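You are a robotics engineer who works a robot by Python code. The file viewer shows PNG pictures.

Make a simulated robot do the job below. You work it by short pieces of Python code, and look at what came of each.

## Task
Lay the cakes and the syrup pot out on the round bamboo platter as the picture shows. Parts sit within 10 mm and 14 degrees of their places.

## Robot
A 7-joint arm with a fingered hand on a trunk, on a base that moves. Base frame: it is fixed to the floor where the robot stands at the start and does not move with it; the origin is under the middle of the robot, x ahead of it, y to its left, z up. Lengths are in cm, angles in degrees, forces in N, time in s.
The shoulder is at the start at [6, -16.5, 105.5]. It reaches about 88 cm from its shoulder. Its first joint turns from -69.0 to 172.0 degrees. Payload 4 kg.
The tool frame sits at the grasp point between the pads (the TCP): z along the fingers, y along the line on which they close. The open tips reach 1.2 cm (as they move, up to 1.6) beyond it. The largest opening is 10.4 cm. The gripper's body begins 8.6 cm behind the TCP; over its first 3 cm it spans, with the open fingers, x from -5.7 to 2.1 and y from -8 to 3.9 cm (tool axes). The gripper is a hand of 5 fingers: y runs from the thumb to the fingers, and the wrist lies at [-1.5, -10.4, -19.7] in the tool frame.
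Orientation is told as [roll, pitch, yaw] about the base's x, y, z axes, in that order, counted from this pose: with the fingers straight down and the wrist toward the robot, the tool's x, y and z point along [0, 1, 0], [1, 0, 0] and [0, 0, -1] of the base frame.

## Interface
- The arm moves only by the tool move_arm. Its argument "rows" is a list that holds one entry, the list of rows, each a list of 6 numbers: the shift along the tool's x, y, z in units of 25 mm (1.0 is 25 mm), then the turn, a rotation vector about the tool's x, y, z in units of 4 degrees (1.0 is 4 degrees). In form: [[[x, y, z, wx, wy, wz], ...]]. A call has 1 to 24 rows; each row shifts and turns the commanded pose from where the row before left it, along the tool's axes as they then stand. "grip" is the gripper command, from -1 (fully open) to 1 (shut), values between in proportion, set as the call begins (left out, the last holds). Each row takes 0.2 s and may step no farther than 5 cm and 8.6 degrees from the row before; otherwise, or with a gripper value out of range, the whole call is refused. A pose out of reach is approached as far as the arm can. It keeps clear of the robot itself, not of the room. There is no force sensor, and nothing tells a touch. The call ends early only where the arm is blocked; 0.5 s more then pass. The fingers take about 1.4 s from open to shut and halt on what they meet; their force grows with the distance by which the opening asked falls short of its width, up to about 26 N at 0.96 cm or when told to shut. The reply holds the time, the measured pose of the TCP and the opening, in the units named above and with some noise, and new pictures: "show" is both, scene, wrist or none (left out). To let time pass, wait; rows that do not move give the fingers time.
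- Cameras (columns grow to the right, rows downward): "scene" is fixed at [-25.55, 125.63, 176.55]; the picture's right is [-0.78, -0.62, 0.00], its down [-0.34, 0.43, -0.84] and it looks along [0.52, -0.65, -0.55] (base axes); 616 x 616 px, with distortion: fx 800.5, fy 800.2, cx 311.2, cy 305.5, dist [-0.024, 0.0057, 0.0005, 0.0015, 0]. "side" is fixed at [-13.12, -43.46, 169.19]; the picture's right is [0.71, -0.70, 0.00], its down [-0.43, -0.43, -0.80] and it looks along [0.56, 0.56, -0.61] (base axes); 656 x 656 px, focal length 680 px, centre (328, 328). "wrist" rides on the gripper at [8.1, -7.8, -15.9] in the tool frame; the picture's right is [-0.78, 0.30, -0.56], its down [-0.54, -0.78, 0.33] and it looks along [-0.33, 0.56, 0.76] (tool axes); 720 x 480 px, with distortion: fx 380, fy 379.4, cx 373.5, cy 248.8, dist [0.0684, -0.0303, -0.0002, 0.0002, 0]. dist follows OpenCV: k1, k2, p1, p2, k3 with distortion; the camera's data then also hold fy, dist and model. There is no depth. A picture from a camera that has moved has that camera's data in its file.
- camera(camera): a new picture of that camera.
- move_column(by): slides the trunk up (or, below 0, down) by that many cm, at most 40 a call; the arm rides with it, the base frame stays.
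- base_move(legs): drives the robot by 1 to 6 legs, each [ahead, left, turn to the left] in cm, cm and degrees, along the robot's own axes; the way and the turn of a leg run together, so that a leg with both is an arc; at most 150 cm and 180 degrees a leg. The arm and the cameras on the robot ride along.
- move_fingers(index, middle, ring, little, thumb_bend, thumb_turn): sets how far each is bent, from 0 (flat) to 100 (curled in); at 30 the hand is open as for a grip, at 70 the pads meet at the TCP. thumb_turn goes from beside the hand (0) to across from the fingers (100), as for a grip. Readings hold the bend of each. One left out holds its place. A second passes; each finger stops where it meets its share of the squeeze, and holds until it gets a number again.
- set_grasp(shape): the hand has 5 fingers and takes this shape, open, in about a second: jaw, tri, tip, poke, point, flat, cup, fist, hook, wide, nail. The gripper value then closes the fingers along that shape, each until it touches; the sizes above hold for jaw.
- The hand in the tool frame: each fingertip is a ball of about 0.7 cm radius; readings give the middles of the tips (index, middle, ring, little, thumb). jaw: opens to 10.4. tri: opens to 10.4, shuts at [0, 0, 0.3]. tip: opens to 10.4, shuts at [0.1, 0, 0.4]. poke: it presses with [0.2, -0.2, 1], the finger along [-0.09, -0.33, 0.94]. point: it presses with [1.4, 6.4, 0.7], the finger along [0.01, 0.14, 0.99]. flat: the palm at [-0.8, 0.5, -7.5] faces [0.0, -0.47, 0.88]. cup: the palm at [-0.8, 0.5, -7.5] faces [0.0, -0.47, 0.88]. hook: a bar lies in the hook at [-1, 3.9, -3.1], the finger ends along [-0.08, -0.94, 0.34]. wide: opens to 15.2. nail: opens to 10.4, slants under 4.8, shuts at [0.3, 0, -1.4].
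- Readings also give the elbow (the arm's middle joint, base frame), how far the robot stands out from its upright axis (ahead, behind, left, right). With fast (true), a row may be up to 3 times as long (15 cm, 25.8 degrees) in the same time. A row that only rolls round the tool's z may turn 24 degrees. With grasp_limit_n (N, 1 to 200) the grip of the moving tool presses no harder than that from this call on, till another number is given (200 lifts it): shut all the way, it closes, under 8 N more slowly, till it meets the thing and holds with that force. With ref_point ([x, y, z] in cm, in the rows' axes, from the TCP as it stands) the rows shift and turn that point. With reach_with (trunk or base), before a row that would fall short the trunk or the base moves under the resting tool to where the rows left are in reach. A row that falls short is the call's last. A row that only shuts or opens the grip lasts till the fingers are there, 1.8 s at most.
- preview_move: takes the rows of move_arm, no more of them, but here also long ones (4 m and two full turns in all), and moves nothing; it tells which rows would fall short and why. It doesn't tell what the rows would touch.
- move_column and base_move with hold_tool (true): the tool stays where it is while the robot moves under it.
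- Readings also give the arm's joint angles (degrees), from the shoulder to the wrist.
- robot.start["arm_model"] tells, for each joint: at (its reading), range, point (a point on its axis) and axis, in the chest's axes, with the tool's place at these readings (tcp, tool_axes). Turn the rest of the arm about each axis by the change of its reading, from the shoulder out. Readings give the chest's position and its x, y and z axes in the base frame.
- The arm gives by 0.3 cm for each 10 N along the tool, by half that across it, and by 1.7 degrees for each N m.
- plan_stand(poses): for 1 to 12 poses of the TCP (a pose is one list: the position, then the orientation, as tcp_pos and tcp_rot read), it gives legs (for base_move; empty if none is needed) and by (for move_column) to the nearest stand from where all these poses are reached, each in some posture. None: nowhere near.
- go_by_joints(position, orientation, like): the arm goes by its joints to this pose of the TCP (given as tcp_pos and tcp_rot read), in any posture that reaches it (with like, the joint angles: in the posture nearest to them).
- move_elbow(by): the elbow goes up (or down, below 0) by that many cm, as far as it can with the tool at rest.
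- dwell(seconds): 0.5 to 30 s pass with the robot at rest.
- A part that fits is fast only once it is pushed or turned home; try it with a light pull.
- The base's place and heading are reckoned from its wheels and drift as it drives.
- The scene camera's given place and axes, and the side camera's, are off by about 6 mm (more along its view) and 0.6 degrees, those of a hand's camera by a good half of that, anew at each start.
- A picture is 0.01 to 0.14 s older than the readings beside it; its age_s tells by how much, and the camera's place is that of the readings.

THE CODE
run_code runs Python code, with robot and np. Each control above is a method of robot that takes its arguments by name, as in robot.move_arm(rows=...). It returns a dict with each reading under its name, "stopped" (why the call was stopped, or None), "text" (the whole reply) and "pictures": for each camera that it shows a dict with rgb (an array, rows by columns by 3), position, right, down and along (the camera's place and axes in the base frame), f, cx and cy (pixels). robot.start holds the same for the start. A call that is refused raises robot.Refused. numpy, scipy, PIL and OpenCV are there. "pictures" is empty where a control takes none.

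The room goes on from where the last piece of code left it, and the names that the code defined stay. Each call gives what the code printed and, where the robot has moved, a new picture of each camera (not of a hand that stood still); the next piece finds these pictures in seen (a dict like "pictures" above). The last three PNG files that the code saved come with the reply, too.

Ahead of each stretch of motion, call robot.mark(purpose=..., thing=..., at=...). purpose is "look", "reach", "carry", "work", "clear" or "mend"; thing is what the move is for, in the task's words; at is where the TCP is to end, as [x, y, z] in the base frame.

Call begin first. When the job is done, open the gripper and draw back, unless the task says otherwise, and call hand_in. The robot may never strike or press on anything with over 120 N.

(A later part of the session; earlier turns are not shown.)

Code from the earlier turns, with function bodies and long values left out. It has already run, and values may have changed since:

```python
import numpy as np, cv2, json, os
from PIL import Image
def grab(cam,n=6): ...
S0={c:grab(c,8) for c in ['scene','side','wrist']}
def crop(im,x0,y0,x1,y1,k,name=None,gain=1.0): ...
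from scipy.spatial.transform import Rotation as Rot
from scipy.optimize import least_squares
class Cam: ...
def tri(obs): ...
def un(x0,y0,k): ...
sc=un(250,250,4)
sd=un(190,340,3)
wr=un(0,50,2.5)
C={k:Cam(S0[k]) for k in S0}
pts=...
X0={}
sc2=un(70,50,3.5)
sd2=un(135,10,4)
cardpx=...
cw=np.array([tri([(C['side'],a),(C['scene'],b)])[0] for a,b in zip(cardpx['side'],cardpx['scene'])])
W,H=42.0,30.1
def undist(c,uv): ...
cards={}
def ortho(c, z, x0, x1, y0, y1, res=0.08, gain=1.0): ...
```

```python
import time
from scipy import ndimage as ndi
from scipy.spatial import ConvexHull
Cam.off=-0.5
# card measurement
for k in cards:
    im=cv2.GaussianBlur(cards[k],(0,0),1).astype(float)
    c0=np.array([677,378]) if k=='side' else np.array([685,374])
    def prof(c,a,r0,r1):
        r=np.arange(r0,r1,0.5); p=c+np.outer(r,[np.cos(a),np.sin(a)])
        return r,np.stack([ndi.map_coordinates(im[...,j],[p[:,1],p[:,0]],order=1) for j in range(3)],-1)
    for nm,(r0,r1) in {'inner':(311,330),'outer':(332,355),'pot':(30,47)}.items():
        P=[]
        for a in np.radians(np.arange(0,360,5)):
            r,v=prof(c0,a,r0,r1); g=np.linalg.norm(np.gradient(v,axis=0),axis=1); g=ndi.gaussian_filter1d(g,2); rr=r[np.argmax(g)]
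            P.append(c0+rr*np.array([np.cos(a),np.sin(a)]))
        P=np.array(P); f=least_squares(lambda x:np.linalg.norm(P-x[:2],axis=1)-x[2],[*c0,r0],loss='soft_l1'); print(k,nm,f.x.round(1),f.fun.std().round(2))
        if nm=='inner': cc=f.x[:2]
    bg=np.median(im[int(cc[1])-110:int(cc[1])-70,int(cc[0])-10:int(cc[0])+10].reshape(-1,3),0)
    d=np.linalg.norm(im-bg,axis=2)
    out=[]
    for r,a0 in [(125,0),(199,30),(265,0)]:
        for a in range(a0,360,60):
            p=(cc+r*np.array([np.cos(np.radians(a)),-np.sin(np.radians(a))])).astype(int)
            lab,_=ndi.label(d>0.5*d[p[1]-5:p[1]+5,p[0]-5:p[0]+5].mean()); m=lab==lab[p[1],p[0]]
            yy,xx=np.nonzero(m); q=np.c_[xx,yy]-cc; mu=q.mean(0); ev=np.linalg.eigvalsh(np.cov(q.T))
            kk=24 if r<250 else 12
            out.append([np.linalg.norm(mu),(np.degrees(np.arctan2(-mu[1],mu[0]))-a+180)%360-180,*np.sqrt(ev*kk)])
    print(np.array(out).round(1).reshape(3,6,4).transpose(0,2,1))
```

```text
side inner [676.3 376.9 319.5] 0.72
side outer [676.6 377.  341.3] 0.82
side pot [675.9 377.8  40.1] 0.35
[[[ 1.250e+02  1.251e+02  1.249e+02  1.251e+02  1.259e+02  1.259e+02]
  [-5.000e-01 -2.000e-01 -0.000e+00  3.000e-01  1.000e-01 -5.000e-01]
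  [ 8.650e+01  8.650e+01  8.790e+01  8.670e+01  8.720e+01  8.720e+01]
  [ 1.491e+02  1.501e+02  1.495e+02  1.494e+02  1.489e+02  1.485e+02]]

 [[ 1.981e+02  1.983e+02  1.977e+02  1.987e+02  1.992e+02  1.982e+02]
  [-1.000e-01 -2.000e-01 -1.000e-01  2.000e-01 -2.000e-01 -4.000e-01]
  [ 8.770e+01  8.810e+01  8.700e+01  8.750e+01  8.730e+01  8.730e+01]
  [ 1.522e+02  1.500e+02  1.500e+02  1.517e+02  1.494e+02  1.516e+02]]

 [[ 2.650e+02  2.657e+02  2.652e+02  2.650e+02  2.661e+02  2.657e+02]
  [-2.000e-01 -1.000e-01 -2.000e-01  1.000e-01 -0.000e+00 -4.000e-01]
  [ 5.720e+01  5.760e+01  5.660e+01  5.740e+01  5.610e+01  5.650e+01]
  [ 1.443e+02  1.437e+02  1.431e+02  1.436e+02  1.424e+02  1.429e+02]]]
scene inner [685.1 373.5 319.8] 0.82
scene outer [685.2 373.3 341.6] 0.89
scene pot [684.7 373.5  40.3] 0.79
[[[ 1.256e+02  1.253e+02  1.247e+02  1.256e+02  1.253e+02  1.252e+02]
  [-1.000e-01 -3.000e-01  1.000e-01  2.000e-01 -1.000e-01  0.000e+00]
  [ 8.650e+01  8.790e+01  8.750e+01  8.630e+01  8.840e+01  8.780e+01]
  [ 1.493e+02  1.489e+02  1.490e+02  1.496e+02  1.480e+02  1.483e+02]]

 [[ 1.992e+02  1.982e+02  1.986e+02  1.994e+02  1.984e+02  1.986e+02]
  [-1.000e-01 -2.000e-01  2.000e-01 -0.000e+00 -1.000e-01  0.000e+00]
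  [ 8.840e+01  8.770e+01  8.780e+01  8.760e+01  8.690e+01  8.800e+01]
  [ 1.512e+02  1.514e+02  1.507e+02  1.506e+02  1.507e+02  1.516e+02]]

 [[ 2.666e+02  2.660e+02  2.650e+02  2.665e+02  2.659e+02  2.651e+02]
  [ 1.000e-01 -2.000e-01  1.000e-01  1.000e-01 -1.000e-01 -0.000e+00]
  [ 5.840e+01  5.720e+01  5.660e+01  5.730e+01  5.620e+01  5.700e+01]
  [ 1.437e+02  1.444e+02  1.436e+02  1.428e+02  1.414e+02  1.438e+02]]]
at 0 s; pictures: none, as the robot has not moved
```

```python
np.set_printoptions(suppress=True,linewidth=170)
def fib(n):
    i=np.arange(n)+.5; ph=np.arccos(1-2*i/n); th=np.pi*(1+5**.5)*i
    return np.c_[np.cos(th)*np.sin(ph),np.sin(th)*np.sin(ph),np.cos(ph)]
FB=np.vstack([fib(120),np.eye(3),-np.eye(3)])
CORN=np.array([[a,b,c] for a in(-1,1) for b in(-1,1) for c in(-1,1)],float)
RB_c=[];RB_n=[]
for c in CORN:
    for n in FB:
        if np.all(n*c>=-1e-9): RB_c.append(c);RB_n.append(n)
RB_c=np.array(RB_c);RB_n=np.array(RB_n)
TH=np.linspace(0,2*np.pi,48,endpoint=False)
def kind(n): return 'Pot' if n=='Pot' else n[0]
def local(k,D):
    if k in('B','W','P'):
        L,S,h=D['dL']/2,D['dS']/2,(D['hB'] if k=='B' else D['hL'])
        return np.array([[L,0,h],[0,S,h],[-L,0,h],[0,-S,h],[L,0,0],[0,S,0],[-L,0,0],[0,-S,0]])
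    if k in('Y','G'):
        hs=np.array([D['L'+k],D['W'+k],D['H'+k]])/2; r=D['r'+k]
        return RB_c*(hs-r)+RB_n*r+[0,0,hs[2]]
    if k=='Pot':
        c=np.c_[np.cos(TH),np.sin(TH),0*TH]
        return np.vstack([c*D['pt']+[0,0,D['ph']],c*D['pt']+[0,0,D['ph']-0.15],c*D['pb']])
def Rz(a):
    a=np.radians(a); return np.array([[np.cos(a),-np.sin(a),0],[np.sin(a),np.cos(a),0],[0,0,1]])
def world(k,D,q): # q: x,y,z(bottom),yaw
    return local(k,D)@Rz(q[3]).T+np.array(q[:3])
def feat(cam):
    if not hasattr(cam,'F'):
        im=cv2.GaussianBlur(cam.rgb.astype(np.float32),(0,0),0.6)
        cam.F=im
    return cam.F
def samp(F,p):
    return cv2.remap(F,p[...,0].astype(np.float32),p[...,1].astype(np.float32),cv2.INTER_LINEAR,borderMode=cv2.BORDER_REPLICATE) if False else np.stack([ndi.map_coordinates(F[...,j],[p[...,1],p[...,0]],order=1,mode='nearest') for j in range(3)],-1)
def find_edges(cam,p,n,rng,ming=4,sig=None):
    t=np.arange(-rng-1,rng+1.01,0.25)
    q=p[:,None]+n[:,None]*t[None,:,None]; tg=np.c_[-n[:,1],n[:,0]][:,None]
    F=feat(cam); v=(samp(F,q)+samp(F,q+tg*0.8)+samp(F,q-tg*0.8))/3
    dv=(v[:,4:]-v[:,:-4]); t=t[2:-2]
    lum=dv.mean(-1); ch=dv-lum[...,None]
    g=np.sqrt(lum**2+1.5*(ch**2).sum(-1)); g=ndi.gaussian_filter1d(g,1.5,axis=1)
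    w=np.exp(-0.5*(t/(sig or rng))**2)
    pk=np.zeros_like(g,bool); pk[:,1:-1]=(g[:,1:-1]>=g[:,:-2])&(g[:,1:-1]>g[:,2:])
    i=np.argmax(g*w*pk,1); ar=np.arange(len(p)); ok=pk[ar,i]&(g[ar,i]>ming)
    i=np.clip(i,1,len(t)-2); a,b,c=g[ar,i-1],g[ar,i],g[ar,i+1]
    tt=t[i]+0.25*np.clip(0.5*(a-c)/np.minimum(a-2*b+c,-1e-6),-1,1)
    h,w_=F.shape[:2]; ok&=(p[:,0]>3)&(p[:,0]<w_-4)&(p[:,1]>3)&(p[:,1]<h-4)
    return p+n*tt[:,None],ok
def sil_samples(cam,k,P,step=2.5,top=True):
    uv=cam.proj(P); hv=ConvexHull(uv).vertices; I=[];J=[];T=[];N=[]
    E=list(zip(hv,np.roll(hv,-1)))
    poly=k in('B','W','P')
    if poly:
        hs={frozenset(e) for e in E}
        if k=='W': E=[e for e in E if max(e)<4 or min(e)<4]+[e for e in E if min(e)>=4]
        if top and k in('W',): E+=[(i,(i+1)%4) for i in range(4) if frozenset((i,(i+1)%4)) not in hs]
    acc=0
    for i,j in E:
        d=uv[j]-uv[i]; l=np.linalg.norm(d)
        if l<1e-6: continue
        if poly:
            m=int((l-3)/step)+1 if l>4 else 0
            ts=(l/2+(np.arange(m)-(m-1)/2)*step)/l
        else:
            ts=np.arange(acc,l,step); acc=(ts[-1]+step-l) if len(ts) else acc-l; ts=ts/l
        for t in ts: I.append(i);J.append(j);T.append(t);N.append([d[1]/l,-d[0]/l])
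    return np.array(I,int),np.array(J,int),np.array(T)[:,None],np.array(N)
def measure(cam,k,P,rng,mask=None,step=2.5):
    I,J,T,N=sil_samples(cam,k,P,step)
    if len(I)==0: return None
    p=cam.proj(P[I]*(1-T)+P[J]*T); e,ok=find_edges(cam,p,N,rng)
    if mask is not None:
        pi=np.clip(np.round(p).astype(int),0,[mask.shape[1]-1,mask.shape[0]-1]); ok&=~mask[pi[:,1],pi[:,0]]
    return I[ok],J[ok],T[ok],N[ok],e[ok]
def eres(cam,P,m):
    I,J,T,N,e=m
    return ((cam.proj(P[I]*(1-T)+P[J]*T)-e)*N).sum(1)
def draw(cam,objs,D,box=None,k=3,gain=1.2,col=(0,255,255)):
    h,w=cam.rgb.shape[:2]; x0,y0,x1,y1=box or (0,0,w,h)
    im=crop(cam.rgb,x0,y0,x1,y1,k,gain=gain).copy()
    for n,q in objs.items():
        P=world(kind(n),D,q) if np.ndim(q)==1 else q
        if np.min(((P-cam.p)@cam.R[2])/np.linalg.norm(P-cam.p,axis=1))<0.55: continue
        uv=(cam.proj(P)-[x0,y0]+.5)*k-.5
        cv2.polylines(im,[np.int32(uv[ConvexHull(uv).vertices]*16)],True,col,1,cv2.LINE_AA,4)
        if kind(n) in('B','W','P'): cv2.polylines(im,[np.int32(uv[:4]*16)],True,col,1,cv2.LINE_AA,4)
    return im
D=dict(dL=6.6,dS=3.8,hB=2.0,hL=2.0,LY=6.3,WY=2.5,HY=2.1,rY=0.3,LG=6.3,WG=2.5,HG=2.2,rG=0.9,pt=1.8,pb=1.35,ph=3.4)
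yaw0=dict(Y1=82,G1=84,P1=112,G2=-10,G3=108,B1=97,W1=99,Y2=95,B2=92,P2=82,W2=-15,Pot=0,B3=88,B4=75,W3=76,B5=100,B6=80,P3=90,Y3=-6)
# first a point bundle for the camera offsets
names=list(pts)
obsP=[[('side',sd(*pts[n][0])),('scene',sc(*pts[n][1]))] for n in names]+[[('side',a),('scene',b)] for a,b in zip(cardpx['side'],cardpx['scene'])]
obsP[names.index('Pot')]=[('side',sd(868,470)),('scene',sc(647,135)),('wrist',wr(371,526))]
for n,w in {'B2':(261,298),'P2':(489,411),'W2':(178,458),'B6':(288,733),'P3':(142,965)}.items(): obsP[names.index(n)].append(('wrist',wr(*w)))
cn=['scene','side','wrist']; SIG={'scene':np.array([.4,.4,.6,.4,.4,.4]),'side':np.array([.4,.4,.6,.4,.4,.4]),'wrist':np.array([.2,.2,.3,.25,.25,.25])}
def f(x):
    cs={c:Cam(S0[c],x[6*i:6*i+6]) for i,c in enumerate(cn)}; P=x[18:].reshape(-1,3); r=[x[6*i:6*i+6]/SIG[c] for i,c in enumerate(cn)]
    for p,o in zip(P,obsP):
        for c,uv in o: r.append((cs[c].proj(p)-uv)/0.6)
    zz=np.array([P[i,2] for i,n in enumerate(names) if n not in('Pot','Y3')]); r.append((zz-zz.mean())/0.1)
    r.append(np.array([P[19,2]-P[20,2],P[21,2]-P[22,2]])/0.15)
    return np.concatenate(r)
fb=least_squares(f,np.r_[np.zeros(18),np.array([X0[n] for n in names]).ravel(),cw.ravel()])
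print(fb.x[:18].reshape(3,6).round(2),fb.fun[18:].std())
CD={c:fb.x[6*i:6*i+6] for i,c in enumerate(cn)}
PB=fb.x[18:].reshape(-1,3); print(PB.round(1))
zt=np.median(PB[:19,2])-1.0
OB={n:np.array([PB[i,0],PB[i,1],zt-(0.4 if n=='Y3' else 0),yaw0[n]]) for i,n in enumerate(names)}
C={c:Cam(S0[c],CD[c]) for c in cn}
Image.fromarray(draw(C['scene'],OB,D,(250,250,530,450),4)).save('a.png')
Image.fromarray(draw(C['side'],OB,D,(190,340,570,640),3,1.5)).save('b.png')
```

```text
[[-0.1  -0.09 -0.04 -0.27 -0.04  0.11]
 [-0.21  0.03  0.2  -0.11  0.41  0.14]
 [ 0.04  0.03  0.05  0.01 -0.06  0.07]] 0.2844352211712533
[[ 57.4  26.   79.9]
 [ 49.8  25.3  79.9]
 [ 41.4  24.5  79.9]
 [ 50.8  14.8  79.9]
 [ 43.1  15.5  79.9]
 [ 58.2  16.8  79.9]
 [ 59.1   7.7  80. ]
 [ 51.5   7.   80. ]
 [ 59.9  -1.4  79.9]
 [ 60.8 -10.6  79.9]
 [ 52.6  -3.3  79.9]
 [ 53.1  -9.9  82. ]
 [ 35.5  14.8  79.9]
 [ 44.    6.3  79.9]
 [ 36.4   5.6  79.9]
 [ 37.2  -3.5  79.9]
 [ 45.7 -12.   79.9]
 [ 38.  -12.6  79.9]
 [ 34.9  33.   79.4]
 [ 54.8  70.  139.5]
 [ 58.6  28.4 139.4]
 [ 51.   27.5 110.5]
 [ 47.   69.3 110.5]]
at 0 s; pictures: a.png, b.png
```

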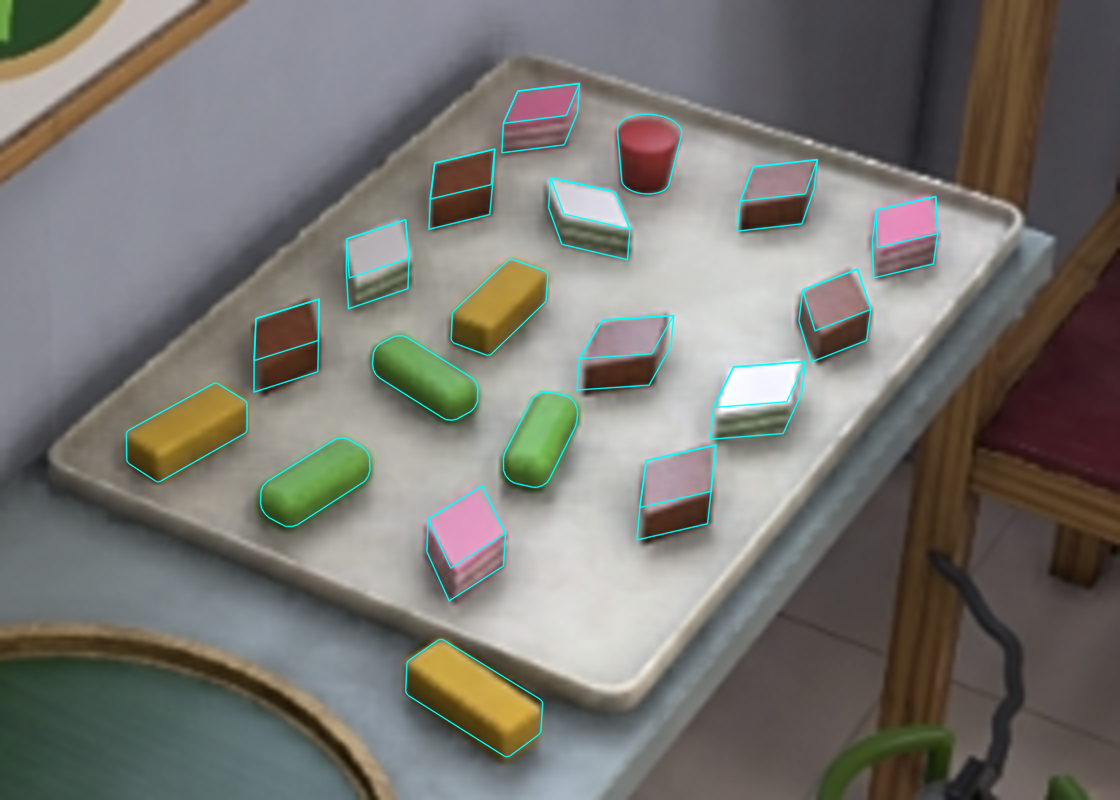

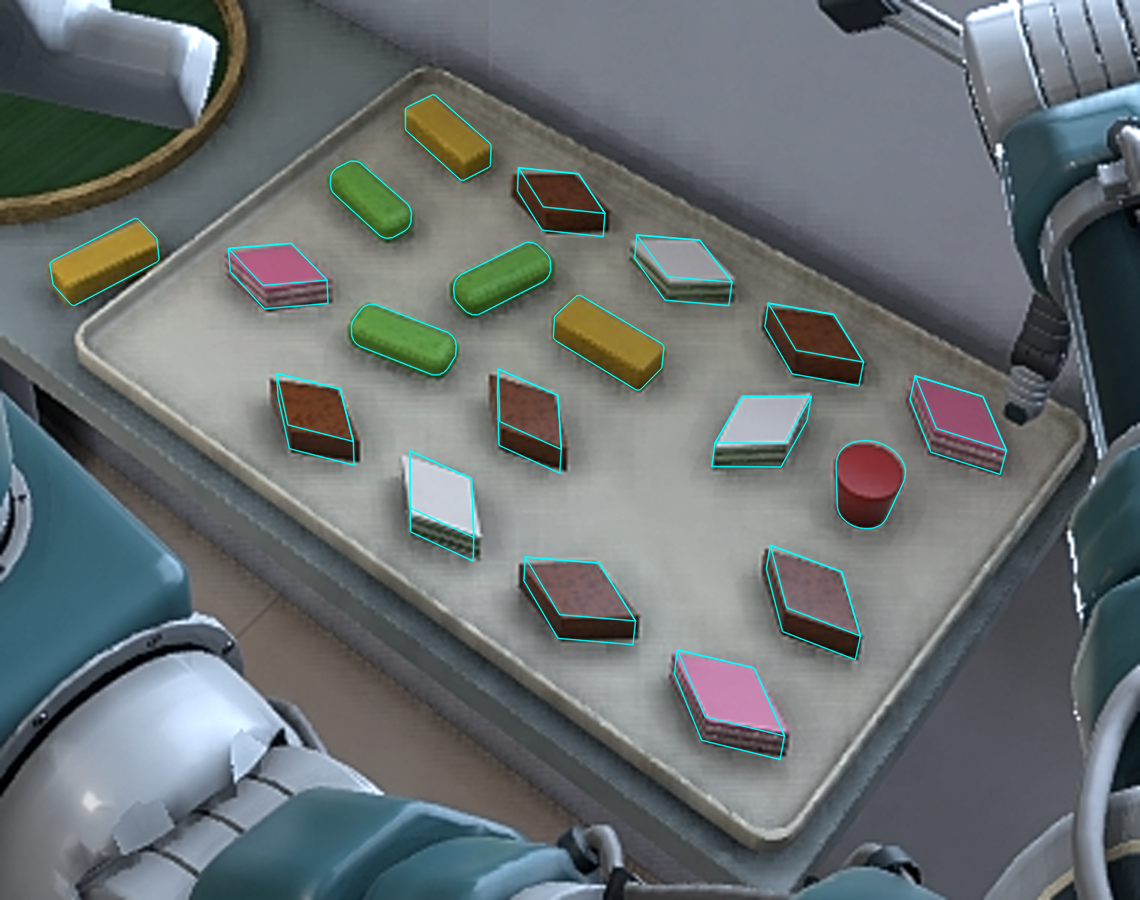

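```python
DK=list(D)
def unpack(x):
    cd={c:x[6*i:6*i+6] for i,c in enumerate(cn)}; Dd=dict(zip(DK,x[18:18+len(DK)])); o=18+len(DK)
    ob={n:np.array([x[o+2+3*i],x[o+3+3*i],x[o+(1 if n=='Y3' else 0)],x[o+4+3*i]]) for i,n in enumerate(names)}
    return cd,Dd,ob
x=np.r_[np.concatenate([CD[c] for c in cn]),[D[k] for k in DK],zt,zt-.4,np.array([OB[n][[0,1,3]] for n in names]).ravel()]
x00=x.copy()
for it,rng in enumerate([3,2.5,2,1.5,1.5]):
    cd,Dd,ob=unpack(x); cs={c:Cam(S0[c],cd[c]) for c in cn}; M=[]
    for c in cn:
        for n in names:
            if c=='wrist' and n not in('B2','P2','W2','B6','P3','Pot','W1'): continue
            m=measure(cs[c],kind(n),world(kind(n),Dd,ob[n]),rng*(1.4 if c=='wrist' else 1))
            if m is not None and len(m[0]): M.append((c,n,m))
    def f(x):
        cd,Dd,ob=unpack(x); cs={c:Cam(S0[c],cd[c]) for c in cn}; Pw={n:world(kind(n),Dd,ob[n]) for n in names}
        r=[cd[c]/SIG[c] for c in cn]+[(x[18:]-x00[18:])/20]
        for a,b in zip(cardpx['side'],cardpx['scene']):
            X,_=tri([(cs['side'],a),(cs['scene'],b)]); r+=[(cs['side'].proj(X)-a)/1.0,(cs['scene'].proj(X)-b)/1.0]
        e=np.concatenate([eres(cs[c],Pw[n],m) for c,n,m in M]); f.e=e
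        r.append(e/np.sqrt(1+np.abs(e)/0.5)/0.7)
        return np.concatenate(r)
    x=least_squares(f,x,max_nfev=8).x; f(x); print(it,len(f.e),f.e.std().round(2))
CD,D,OB=unpack(x); C={c:Cam(S0[c],CD[c]) for c in cn}
print({c:CD[c].round(2) for c in cn}); print({k:round(float(v),2) for k,v in D.items()})
for n in names: print(n,OB[n].round(2))
Image.fromarray(draw(C['scene'],OB,D,(250,250,530,450),4)).save('a.png')
Image.fromarray(draw(C['side'],OB,D,(190,340,570,640),3,1.5)).save('b.png')
Image.fromarray(draw(C['wrist'],OB,D,(0,50,300,480),2.5)).save('c.png')
```

```text
0 1740 0.7
1 1799 0.43
2 1798 0.4
3 1792 0.35
4 1793 0.34
{'scene': array([ 0.02, -0.22, -0.13, -0.15,  0.  , -0.06]), 'side': array([-0.1 ,  0.09,  0.05, -0.05,  0.39, -0.03]), 'wrist': array([-0.02, -0.01,  0.07,  0.2 , -0.1 ,  0.08])}
{'dL': 6.87, 'dS': 3.99, 'hB': 1.87, 'hL': 1.98, 'LY': 6.51, 'WY': 2.57, 'HY': 2.2, 'rY': 0.38, 'LG': 6.56, 'WG': 2.6, 'HG': 2.19, 'rG': 0.79, 'pt': 1.85, 'pb': 1.35, 'ph': 3.11}
Y1 [57.47 25.96 78.42 83.28]
G1 [49.92 25.29 78.42 83.24]
P1 [ 41.43  24.45  78.42 117.32]
G2 [ 50.86  14.73  78.42 -12.85]
G3 [ 43.16  15.45  78.42 107.14]
B1 [ 58.34  16.81  78.42 106.23]
W1 [ 59.13   7.62  78.42 107.12]
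Y2 [51.53  6.95 78.42 95.05]
B2 [59.96 -1.5  78.42 95.03]
P2 [ 60.71 -10.7   78.42  83.4 ]
W2 [ 52.76  -3.36  78.42 -11.6 ]
Pot [53.16 -9.98 78.42  7.57]
B3 [35.61 14.78 78.42 95.15]
B4 [44.01  6.29 78.42 83.  ]
W3 [36.41  5.58 78.42 82.68]
B5 [ 37.25  -3.55  78.42 107.38]
B6 [ 45.67 -12.04  78.42  83.25]
P3 [ 38.   -12.72  78.42  95.16]
Y3 [34.96 33.09 77.92 -9.87]
at 0 s; pictures: a.png, b.png, c.png
```

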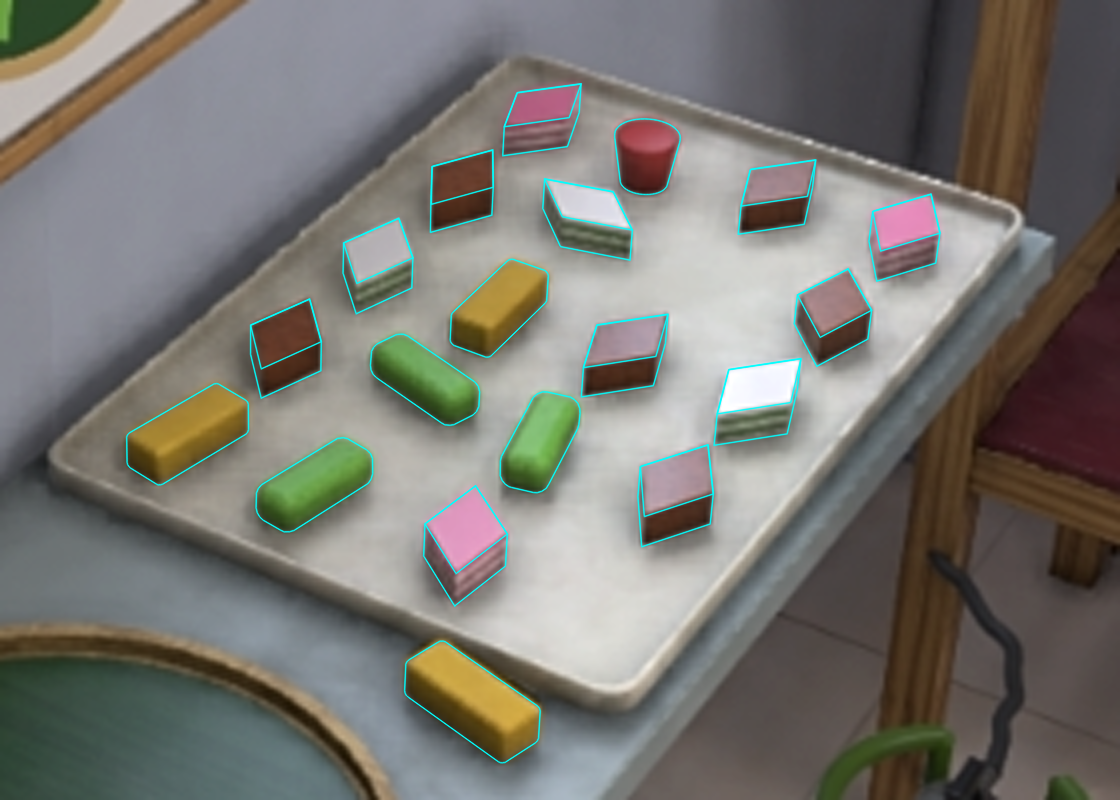

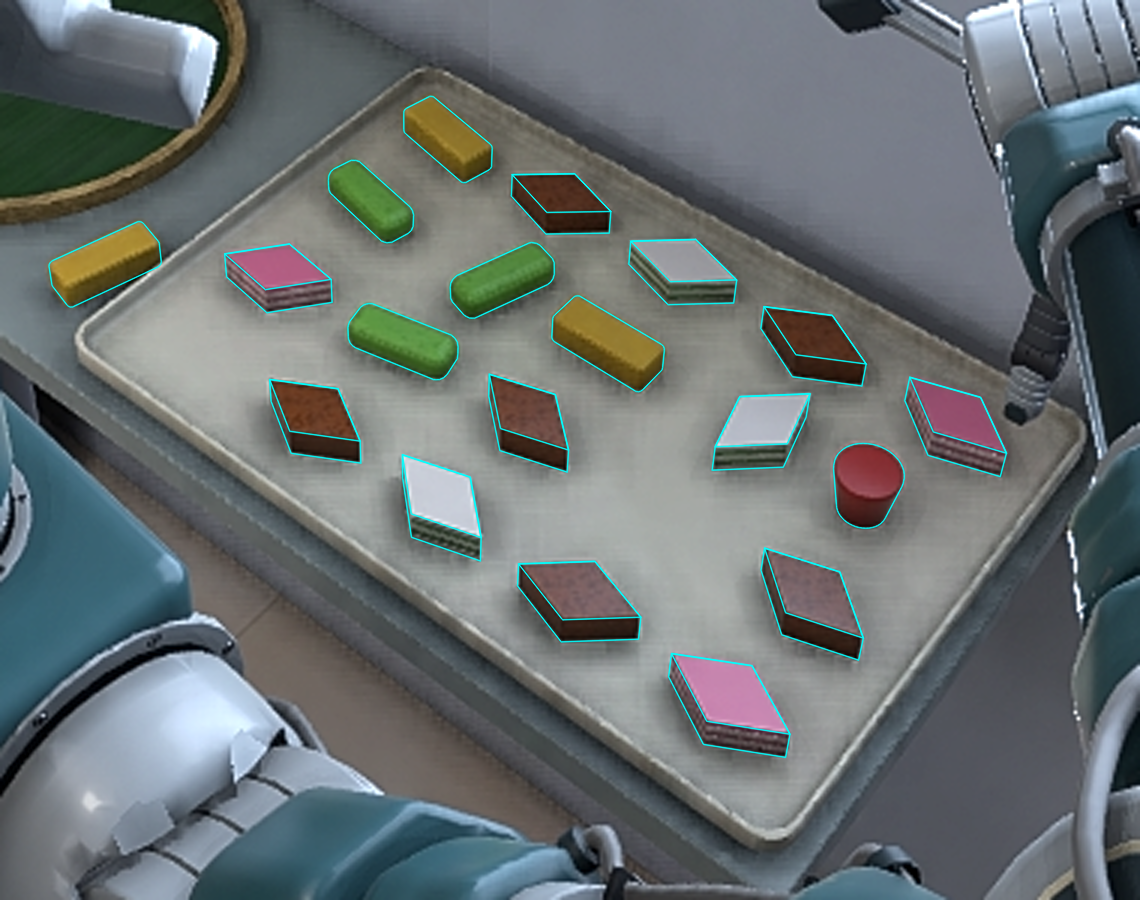

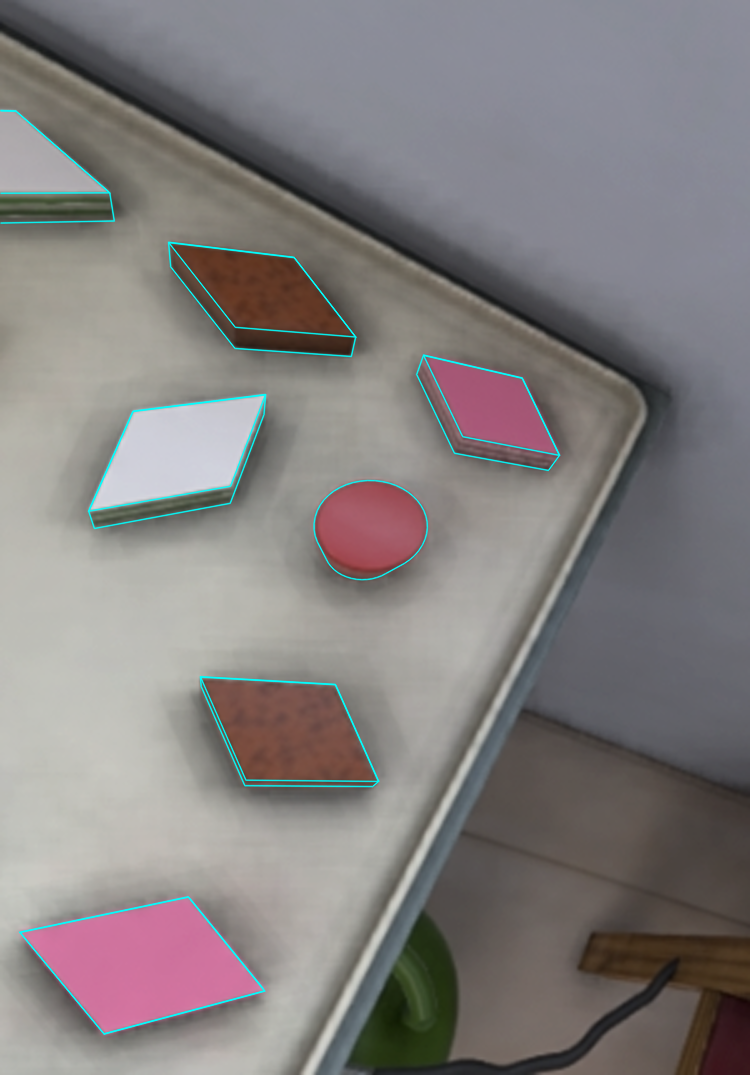

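```python
sc3=un(80,380,3.5)
crop(S0['side']['rgb'],150,275,340,470,5,'a.png',1.7)
Image.fromarray(np.vstack([ortho(C['scene'],77.9,22,70,-25,85,gain=1.2),ortho(C['side'],77.9,22,70,-25,85,gain=1.6)])).save('b.png')
crop(S0['scene']['rgb'],155,395,365,555,5.5,'c.png',1.4)
for n,a,b in [('tray FL',sd(428,68),sc(52,458)),('tray NL',sd(79,338),sc(622,694)),('tray NR',sd(768,835),sc(1015,210)),('tray FR',sd(1083,425),sc(520,57))]:
    print(n,tri([(C['side'],a),(C['scene'],b)]))
for n,a,b in [('ledge front R top',sd2(690,1015),sc2(877,660)),('ledge front R bot',sd2(690,1042),sc2(877,675)),('ledge front L top',sd2(38,720),sc2(297,1078)),('ledge front L bot',sd2(38,742),sc2(297,1107))]:
    print(n,tri([(C['side'],a),(C['scene'],b)]))
print('ledge back',C['side'].onz(sd2(872,898),110.0),C['scene'].onz(sc2(77,985),110.0))
print('shelf corners',C['scene'].onz(sc3(48,445),77.9),C['scene'].onz(sc3(664,806),77.9),C['scene'].onz(sc(1053,238),77.9),C['wrist'].onz(wr(668,395),77.9))
```

```text
tray FL (array([61.49528571, 31.79817214, 79.57006199]), [array([-0.1,  0.2]), array([-0.2, -0.2])])
tray NL (array([29.72654963, 28.87166999, 79.50468596]), [array([-0.5,  0.7]), array([-0.6, -0.6])])
tray NR (array([ 34.00765721, -18.37523394,  79.76678448]), [array([ 0.7, -1.1]), array([0.6, 0.6])])
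tray FR (array([ 65.75112856, -15.77662473,  79.5082497 ]), [array([-0.1,  0.1]), array([-0.1, -0.1])])
ledge front R top (array([ 50.88299912,  27.07378719, 109.77862326]), [array([-0.6,  1.1]), array([-0.6, -0.9])])
ledge front R bot (array([ 50.85018088,  26.95831833, 108.716474  ]), [array([-0.1,  0.1]), array([-0.1, -0.1])])
ledge front L top (array([ 46.9169654 ,  69.46623279, 110.04761887]), [array([ 0., -0.]), array([0., 0.])])
ledge front L bot (array([ 46.83533661,  69.72438693, 108.80005526]), [array([-0.,  0.]), array([-0., -0.])])
ledge back [ 63.19341927  28.41238963 110.        ] [ 59.02386239  70.76151536 110.        ]
shelf corners [59.21184711 76.36602004 77.9       ] [23.8740491  73.15335893 77.9       ] [ 32.35283095 -19.96544848  77.9       ] [ 67.78068514 -16.90862073  77.9       ]
at 0 s; pictures: a.png, b.png, c.png
```

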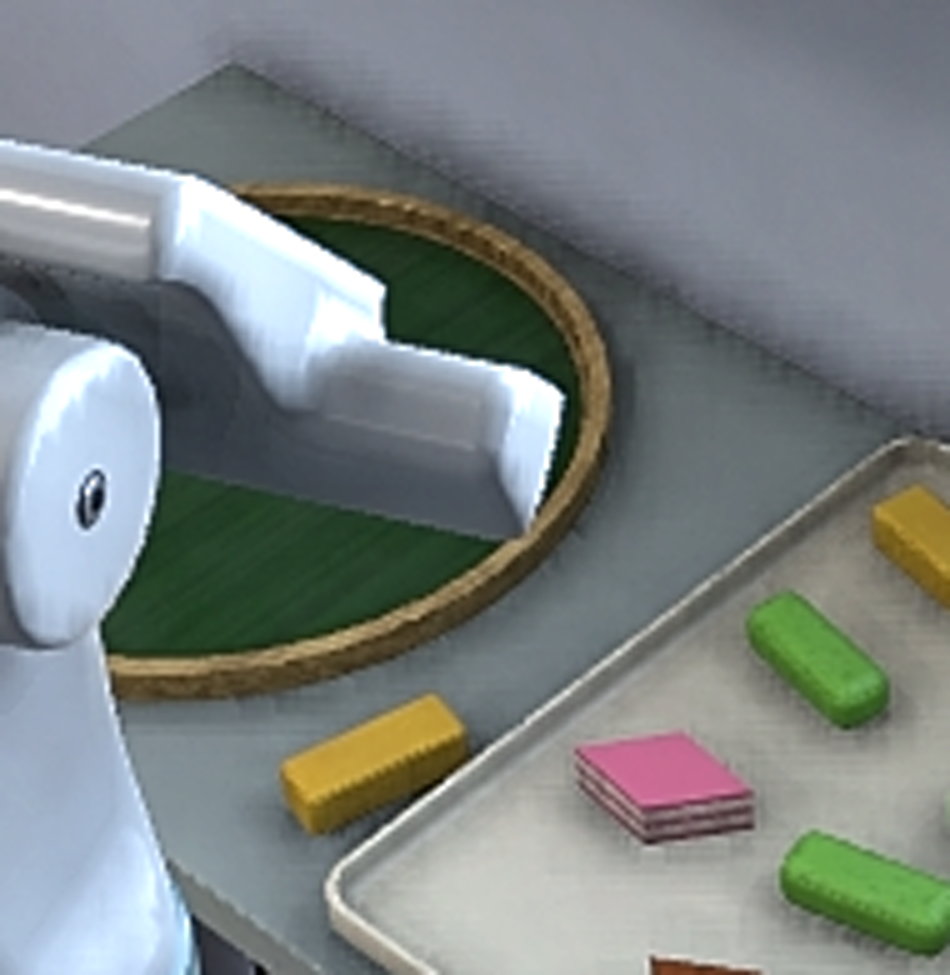

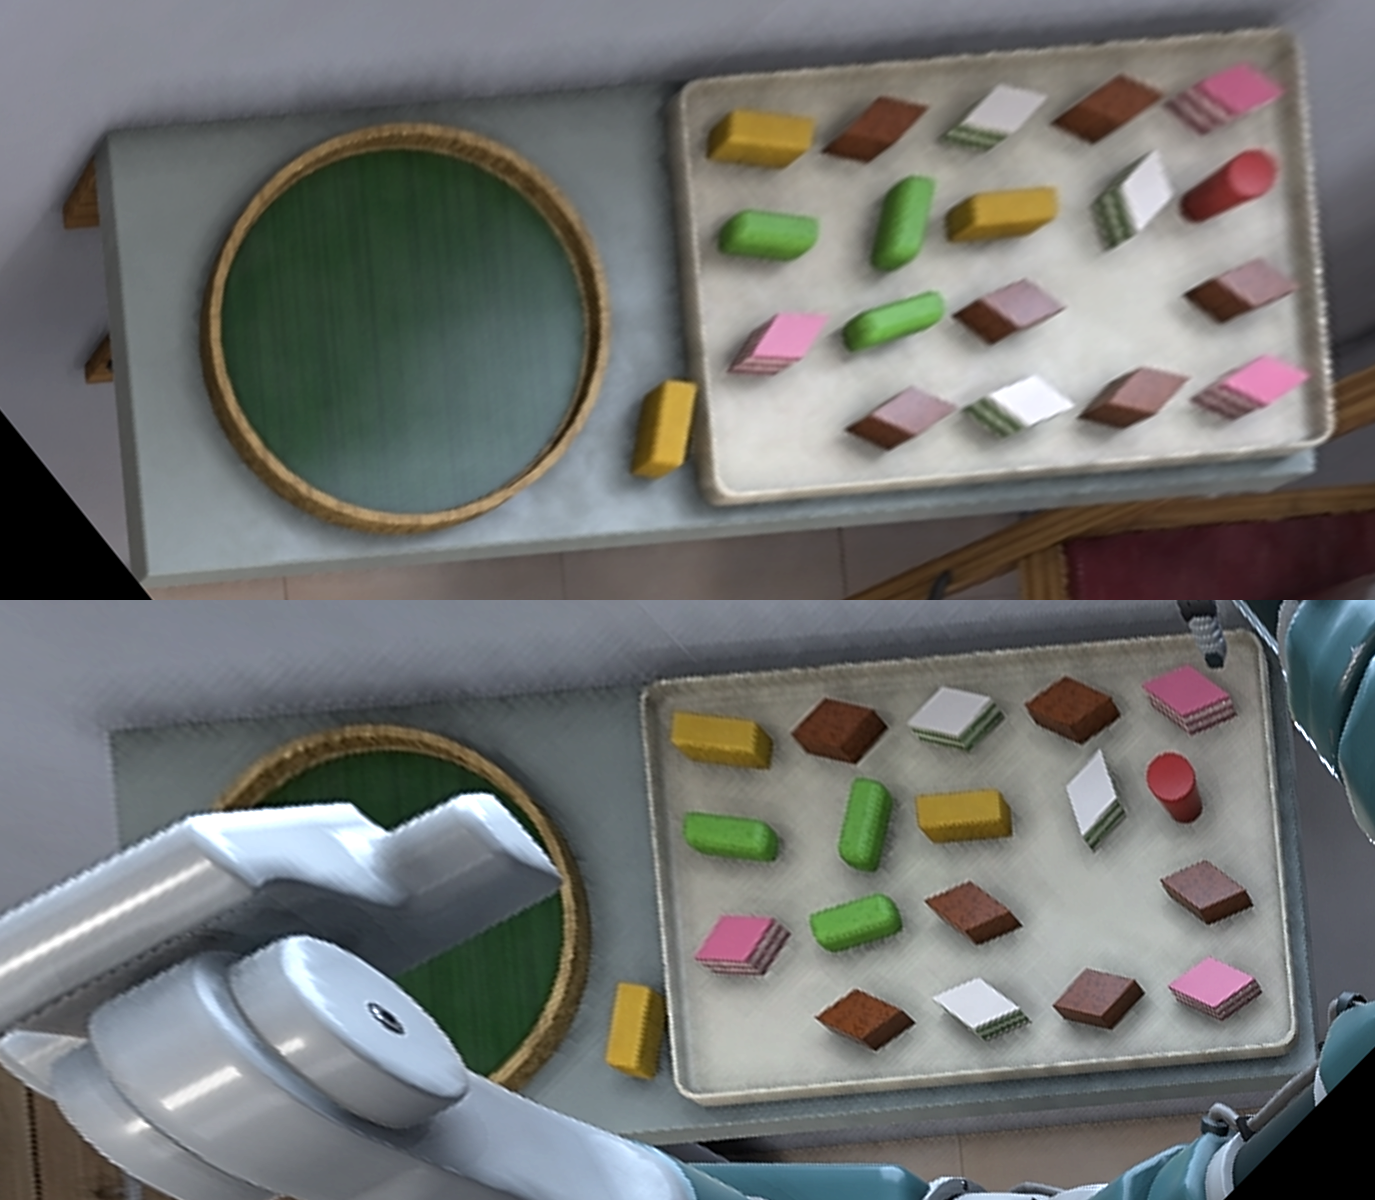

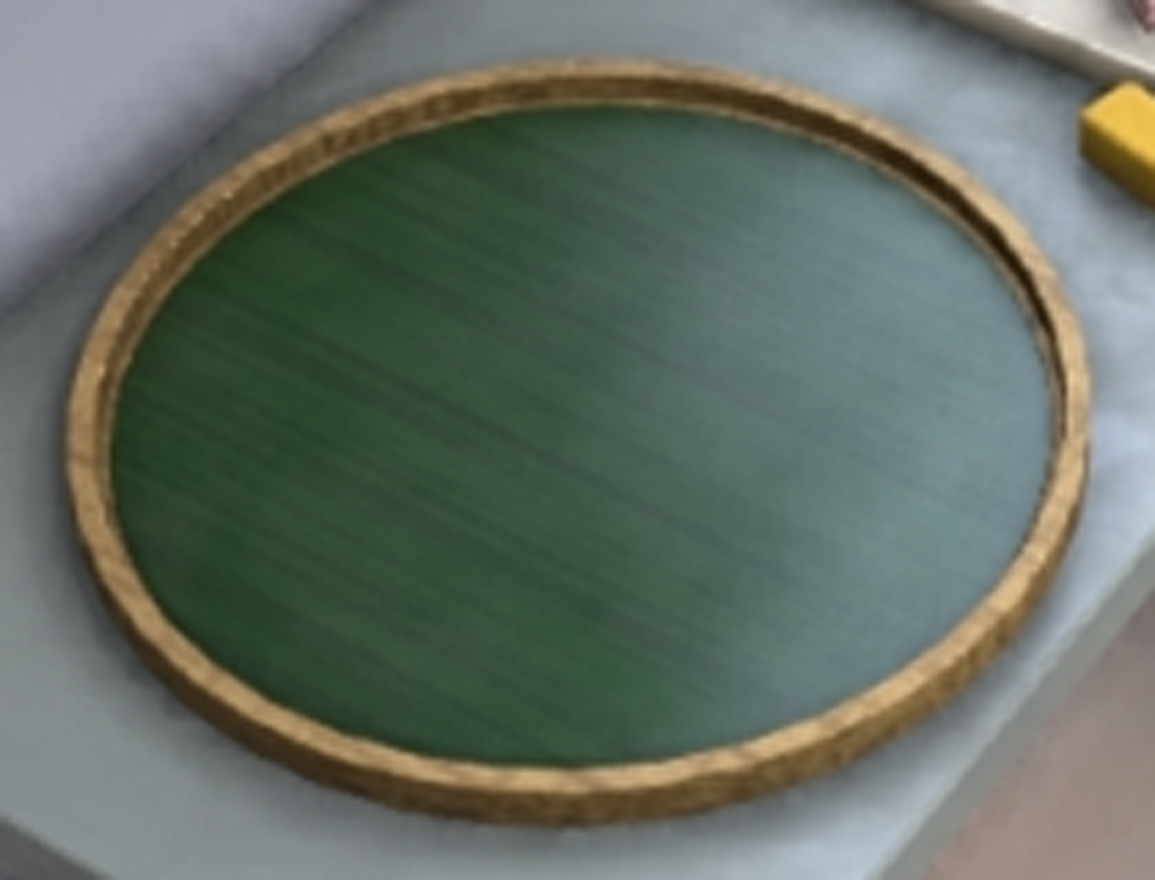

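```python
# platter: cx,cy, Rout, Rin, Rleaf, zrim, zleaf, zshelf
def pl_pts(pl,which,a):
    r,z={0:(pl[2],pl[5]),1:(pl[2],pl[7]),2:(pl[3],pl[5]),3:(pl[4],pl[6])}[which]
    return np.c_[pl[0]+r*np.cos(a),pl[1]+r*np.sin(a),np.full(len(a),z)]
from matplotlib.path import Path
def pl_measure(cam,pl,rng,mask=None,n=180,which=(0,1,2,3)):
    a=np.linspace(0,2*np.pi,n,endpoint=False); out=[]
    Q={w:pl_pts(pl,w,a) for w in range(4)}; U={w:cam.proj(Q[w]) for w in range(4)}
    dirv=np.c_[np.cos(a),np.sin(a)]
    for w in which:
        v=cam.p[:2]-Q[w][:,:2]; fac=(v*dirv).sum(1)/np.linalg.norm(cam.p-Q[w],axis=1)
        vis={0:fac<-0.1,1:fac>0.15,2:fac>0.4,3:fac<0.0}[w]
        vis&=((Q[w]-cam.p)@cam.R[2])/np.linalg.norm(Q[w]-cam.p,axis=1)>0.62
        t=cam.proj(pl_pts(pl,w,a+1e-3))-U[w]; N=np.c_[t[:,1],-t[:,0]]; N/=np.linalg.norm(N,axis=1,keepdims=True)
        if not vis.any(): continue
        p=U[w][vis]; e,ok=find_edges(cam,p,N[vis],rng)
        if mask is not None:
            pi=np.clip(np.round(p).astype(int),0,[mask.shape[1]-1,mask.shape[0]-1]); ok&=~mask[pi[:,1],pi[:,0]]
        if ok.any(): out.append((w,a[vis][ok],N[vis][ok],e[ok]))
    return out
def pl_res(cam,pl,ms): return np.concatenate([((cam.proj(pl_pts(pl,w,a))-e)*N).sum(1) for w,a,N,e in ms]) if ms else np.zeros(0)
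def pl_draw(im,cam,pl,box,k):
    a=np.linspace(0,2*np.pi,200)
    for w,col in zip(range(4),[(255,0,0),(255,0,255),(0,255,255),(255,255,0)]):
        P=pl_pts(pl,w,a); ok=((P-cam.p)@cam.R[2])/np.linalg.norm(P-cam.p,axis=1)>0.55
        for u in ((cam.proj(P[ok])-box[:2]+.5)*k-.5): cv2.circle(im,(int(u[0]),int(u[1])),1,col,-1)
    return im
mside=np.zeros((656,656),np.uint8); sd3=un(150,275,5)
cv2.fillPoly(mside,[np.int32([sd3(*p) for p in [(-700,0),(0,120),(230,165),(400,280),(410,335),(575,370),(570,470),(545,560),(180,490),(125,650),(130,750),(-700,975)]])],1); mside=mside>0
pl=np.array([43.2,53.0,15.5,14.7,14.45,79.7,78.6,77.9])
for rng in [4,3,2,1.5,1.2]:
    ms={c:pl_measure(C[c],pl,rng,mside if c=='side' else None) for c in['scene','side']}
    p0=pl.copy(); fp=least_squares(lambda p:np.r_[np.concatenate([pl_res(C[c],p,ms[c]) for c in ms]),(p-p0)*0.5,(p[3]-p[4]-0.2)*5],pl,loss='soft_l1',f_scale=0.4); pl=fp.x; print(pl.round(2),fp.fun.std().round(2))
Image.fromarray(pl_draw(crop(S0['scene']['rgb'],155,395,365,555,5.5,gain=1.4),C['scene'],pl,(155,395),5.5)).save('a.png')
Image.fromarray(pl_draw(crop(S0['side']['rgb'],150,275,340,470,5,gain=1.7),C['side'],pl,(150,275),5)).save('b.png')
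```

```text
Traceback (most recent call last):
  File "code10", line 6, in <module>
    from matplotlib.path import Path
ModuleNotFoundError: No module named 'matplotlib'
at 0 s; pictures: none, as the robot has not moved
```

```python
def pl_measure(cam,pl,rng,mask=None,n=180,which=(0,1,2,3)):
    a=np.linspace(0,2*np.pi,n,endpoint=False); out=[]
    Q={w:pl_pts(pl,w,a) for w in range(4)}; U={w:cam.proj(Q[w]) for w in range(4)}
    dirv=np.c_[np.cos(a),np.sin(a)]
    for w in which:
        v=cam.p[:2]-Q[w][:,:2]; fac=(v*dirv).sum(1)/np.linalg.norm(cam.p-Q[w],axis=1)
        vis={0:fac<-0.1,1:fac>0.15,2:fac>0.4,3:fac<0.0}[w]
        vis&=((Q[w]-cam.p)@cam.R[2])/np.linalg.norm(Q[w]-cam.p,axis=1)>0.62
        t=cam.proj(pl_pts(pl,w,a+1e-3))-U[w]; N=np.c_[t[:,1],-t[:,0]]; N/=np.linalg.norm(N,axis=1,keepdims=True)
        if not vis.any(): continue
        p=U[w][vis]; e,ok=find_edges(cam,p,N[vis],rng)
        if mask is not None:
            pi=np.clip(np.round(p).astype(int),0,[mask.shape[1]-1,mask.shape[0]-1]); ok&=~mask[pi[:,1],pi[:,0]]
        if ok.any(): out.append((w,a[vis][ok],N[vis][ok],e[ok]))
    return out
def pl_res(cam,pl,ms): return np.concatenate([((cam.proj(pl_pts(pl,w,a))-e)*N).sum(1) for w,a,N,e in ms]) if ms else np.zeros(0)
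def pl_draw(im,cam,pl,box,k):
    a=np.linspace(0,2*np.pi,200)
    for w,col in zip(range(4),[(255,0,0),(255,0,255),(0,255,255),(255,255,0)]):
        P=pl_pts(pl,w,a); ok=((P-cam.p)@cam.R[2])/np.linalg.norm(P-cam.p,axis=1)>0.55
        for u in ((cam.proj(P[ok])-box[:2]+.5)*k-.5): cv2.circle(im,(int(u[0]),int(u[1])),1,col,-1)
    return im
mside=np.zeros((656,656),np.uint8); sd3=un(150,275,5)
cv2.fillPoly(mside,[np.int32([sd3(*p) for p in [(-700,0),(0,120),(230,165),(400,280),(410,335),(575,370),(570,470),(545,560),(180,490),(125,650),(130,750),(-700,975)]])],1); mside=mside>0
pl=np.array([43.2,53.0,15.5,14.7,14.45,79.7,78.6,77.9])
for rng in [4,3,2,1.5,1.2]:
    ms={c:pl_measure(C[c],pl,rng,mside if c=='side' else None) for c in['scene','side']}
    p0=pl.copy(); fp=least_squares(lambda p:np.r_[np.concatenate([pl_res(C[c],p,ms[c]) for c in ms]),(p-p0)*0.5,(p[3]-p[4]-0.2)*5],pl,loss='soft_l1',f_scale=0.4); pl=fp.x; print(pl.round(2),fp.fun.std().round(2))
Image.fromarray(pl_draw(crop(S0['scene']['rgb'],155,395,365,555,5.5,gain=1.4),C['scene'],pl,(155,395),5.5)).save('a.png')
Image.fromarray(pl_draw(crop(S0['side']['rgb'],150,275,340,470,5,gain=1.7),C['side'],pl,(150,275),5)).save('b.png')
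```

```text
[43.15 52.92 15.44 14.84 14.82 79.5  78.26 78.33] 1.52
[43.15 52.93 15.46 15.16 14.96 79.45 77.93 78.37] 1.2
[43.22 52.9  15.47 15.3  14.95 79.37 77.84 78.35] 0.87
[43.24 52.89 15.55 15.26 14.92 79.26 77.84 78.49] 0.67
[43.25 52.92 15.63 15.2  14.91 79.2  77.83 78.65] 0.58
at 0 s; pictures: a.png, b.png
```

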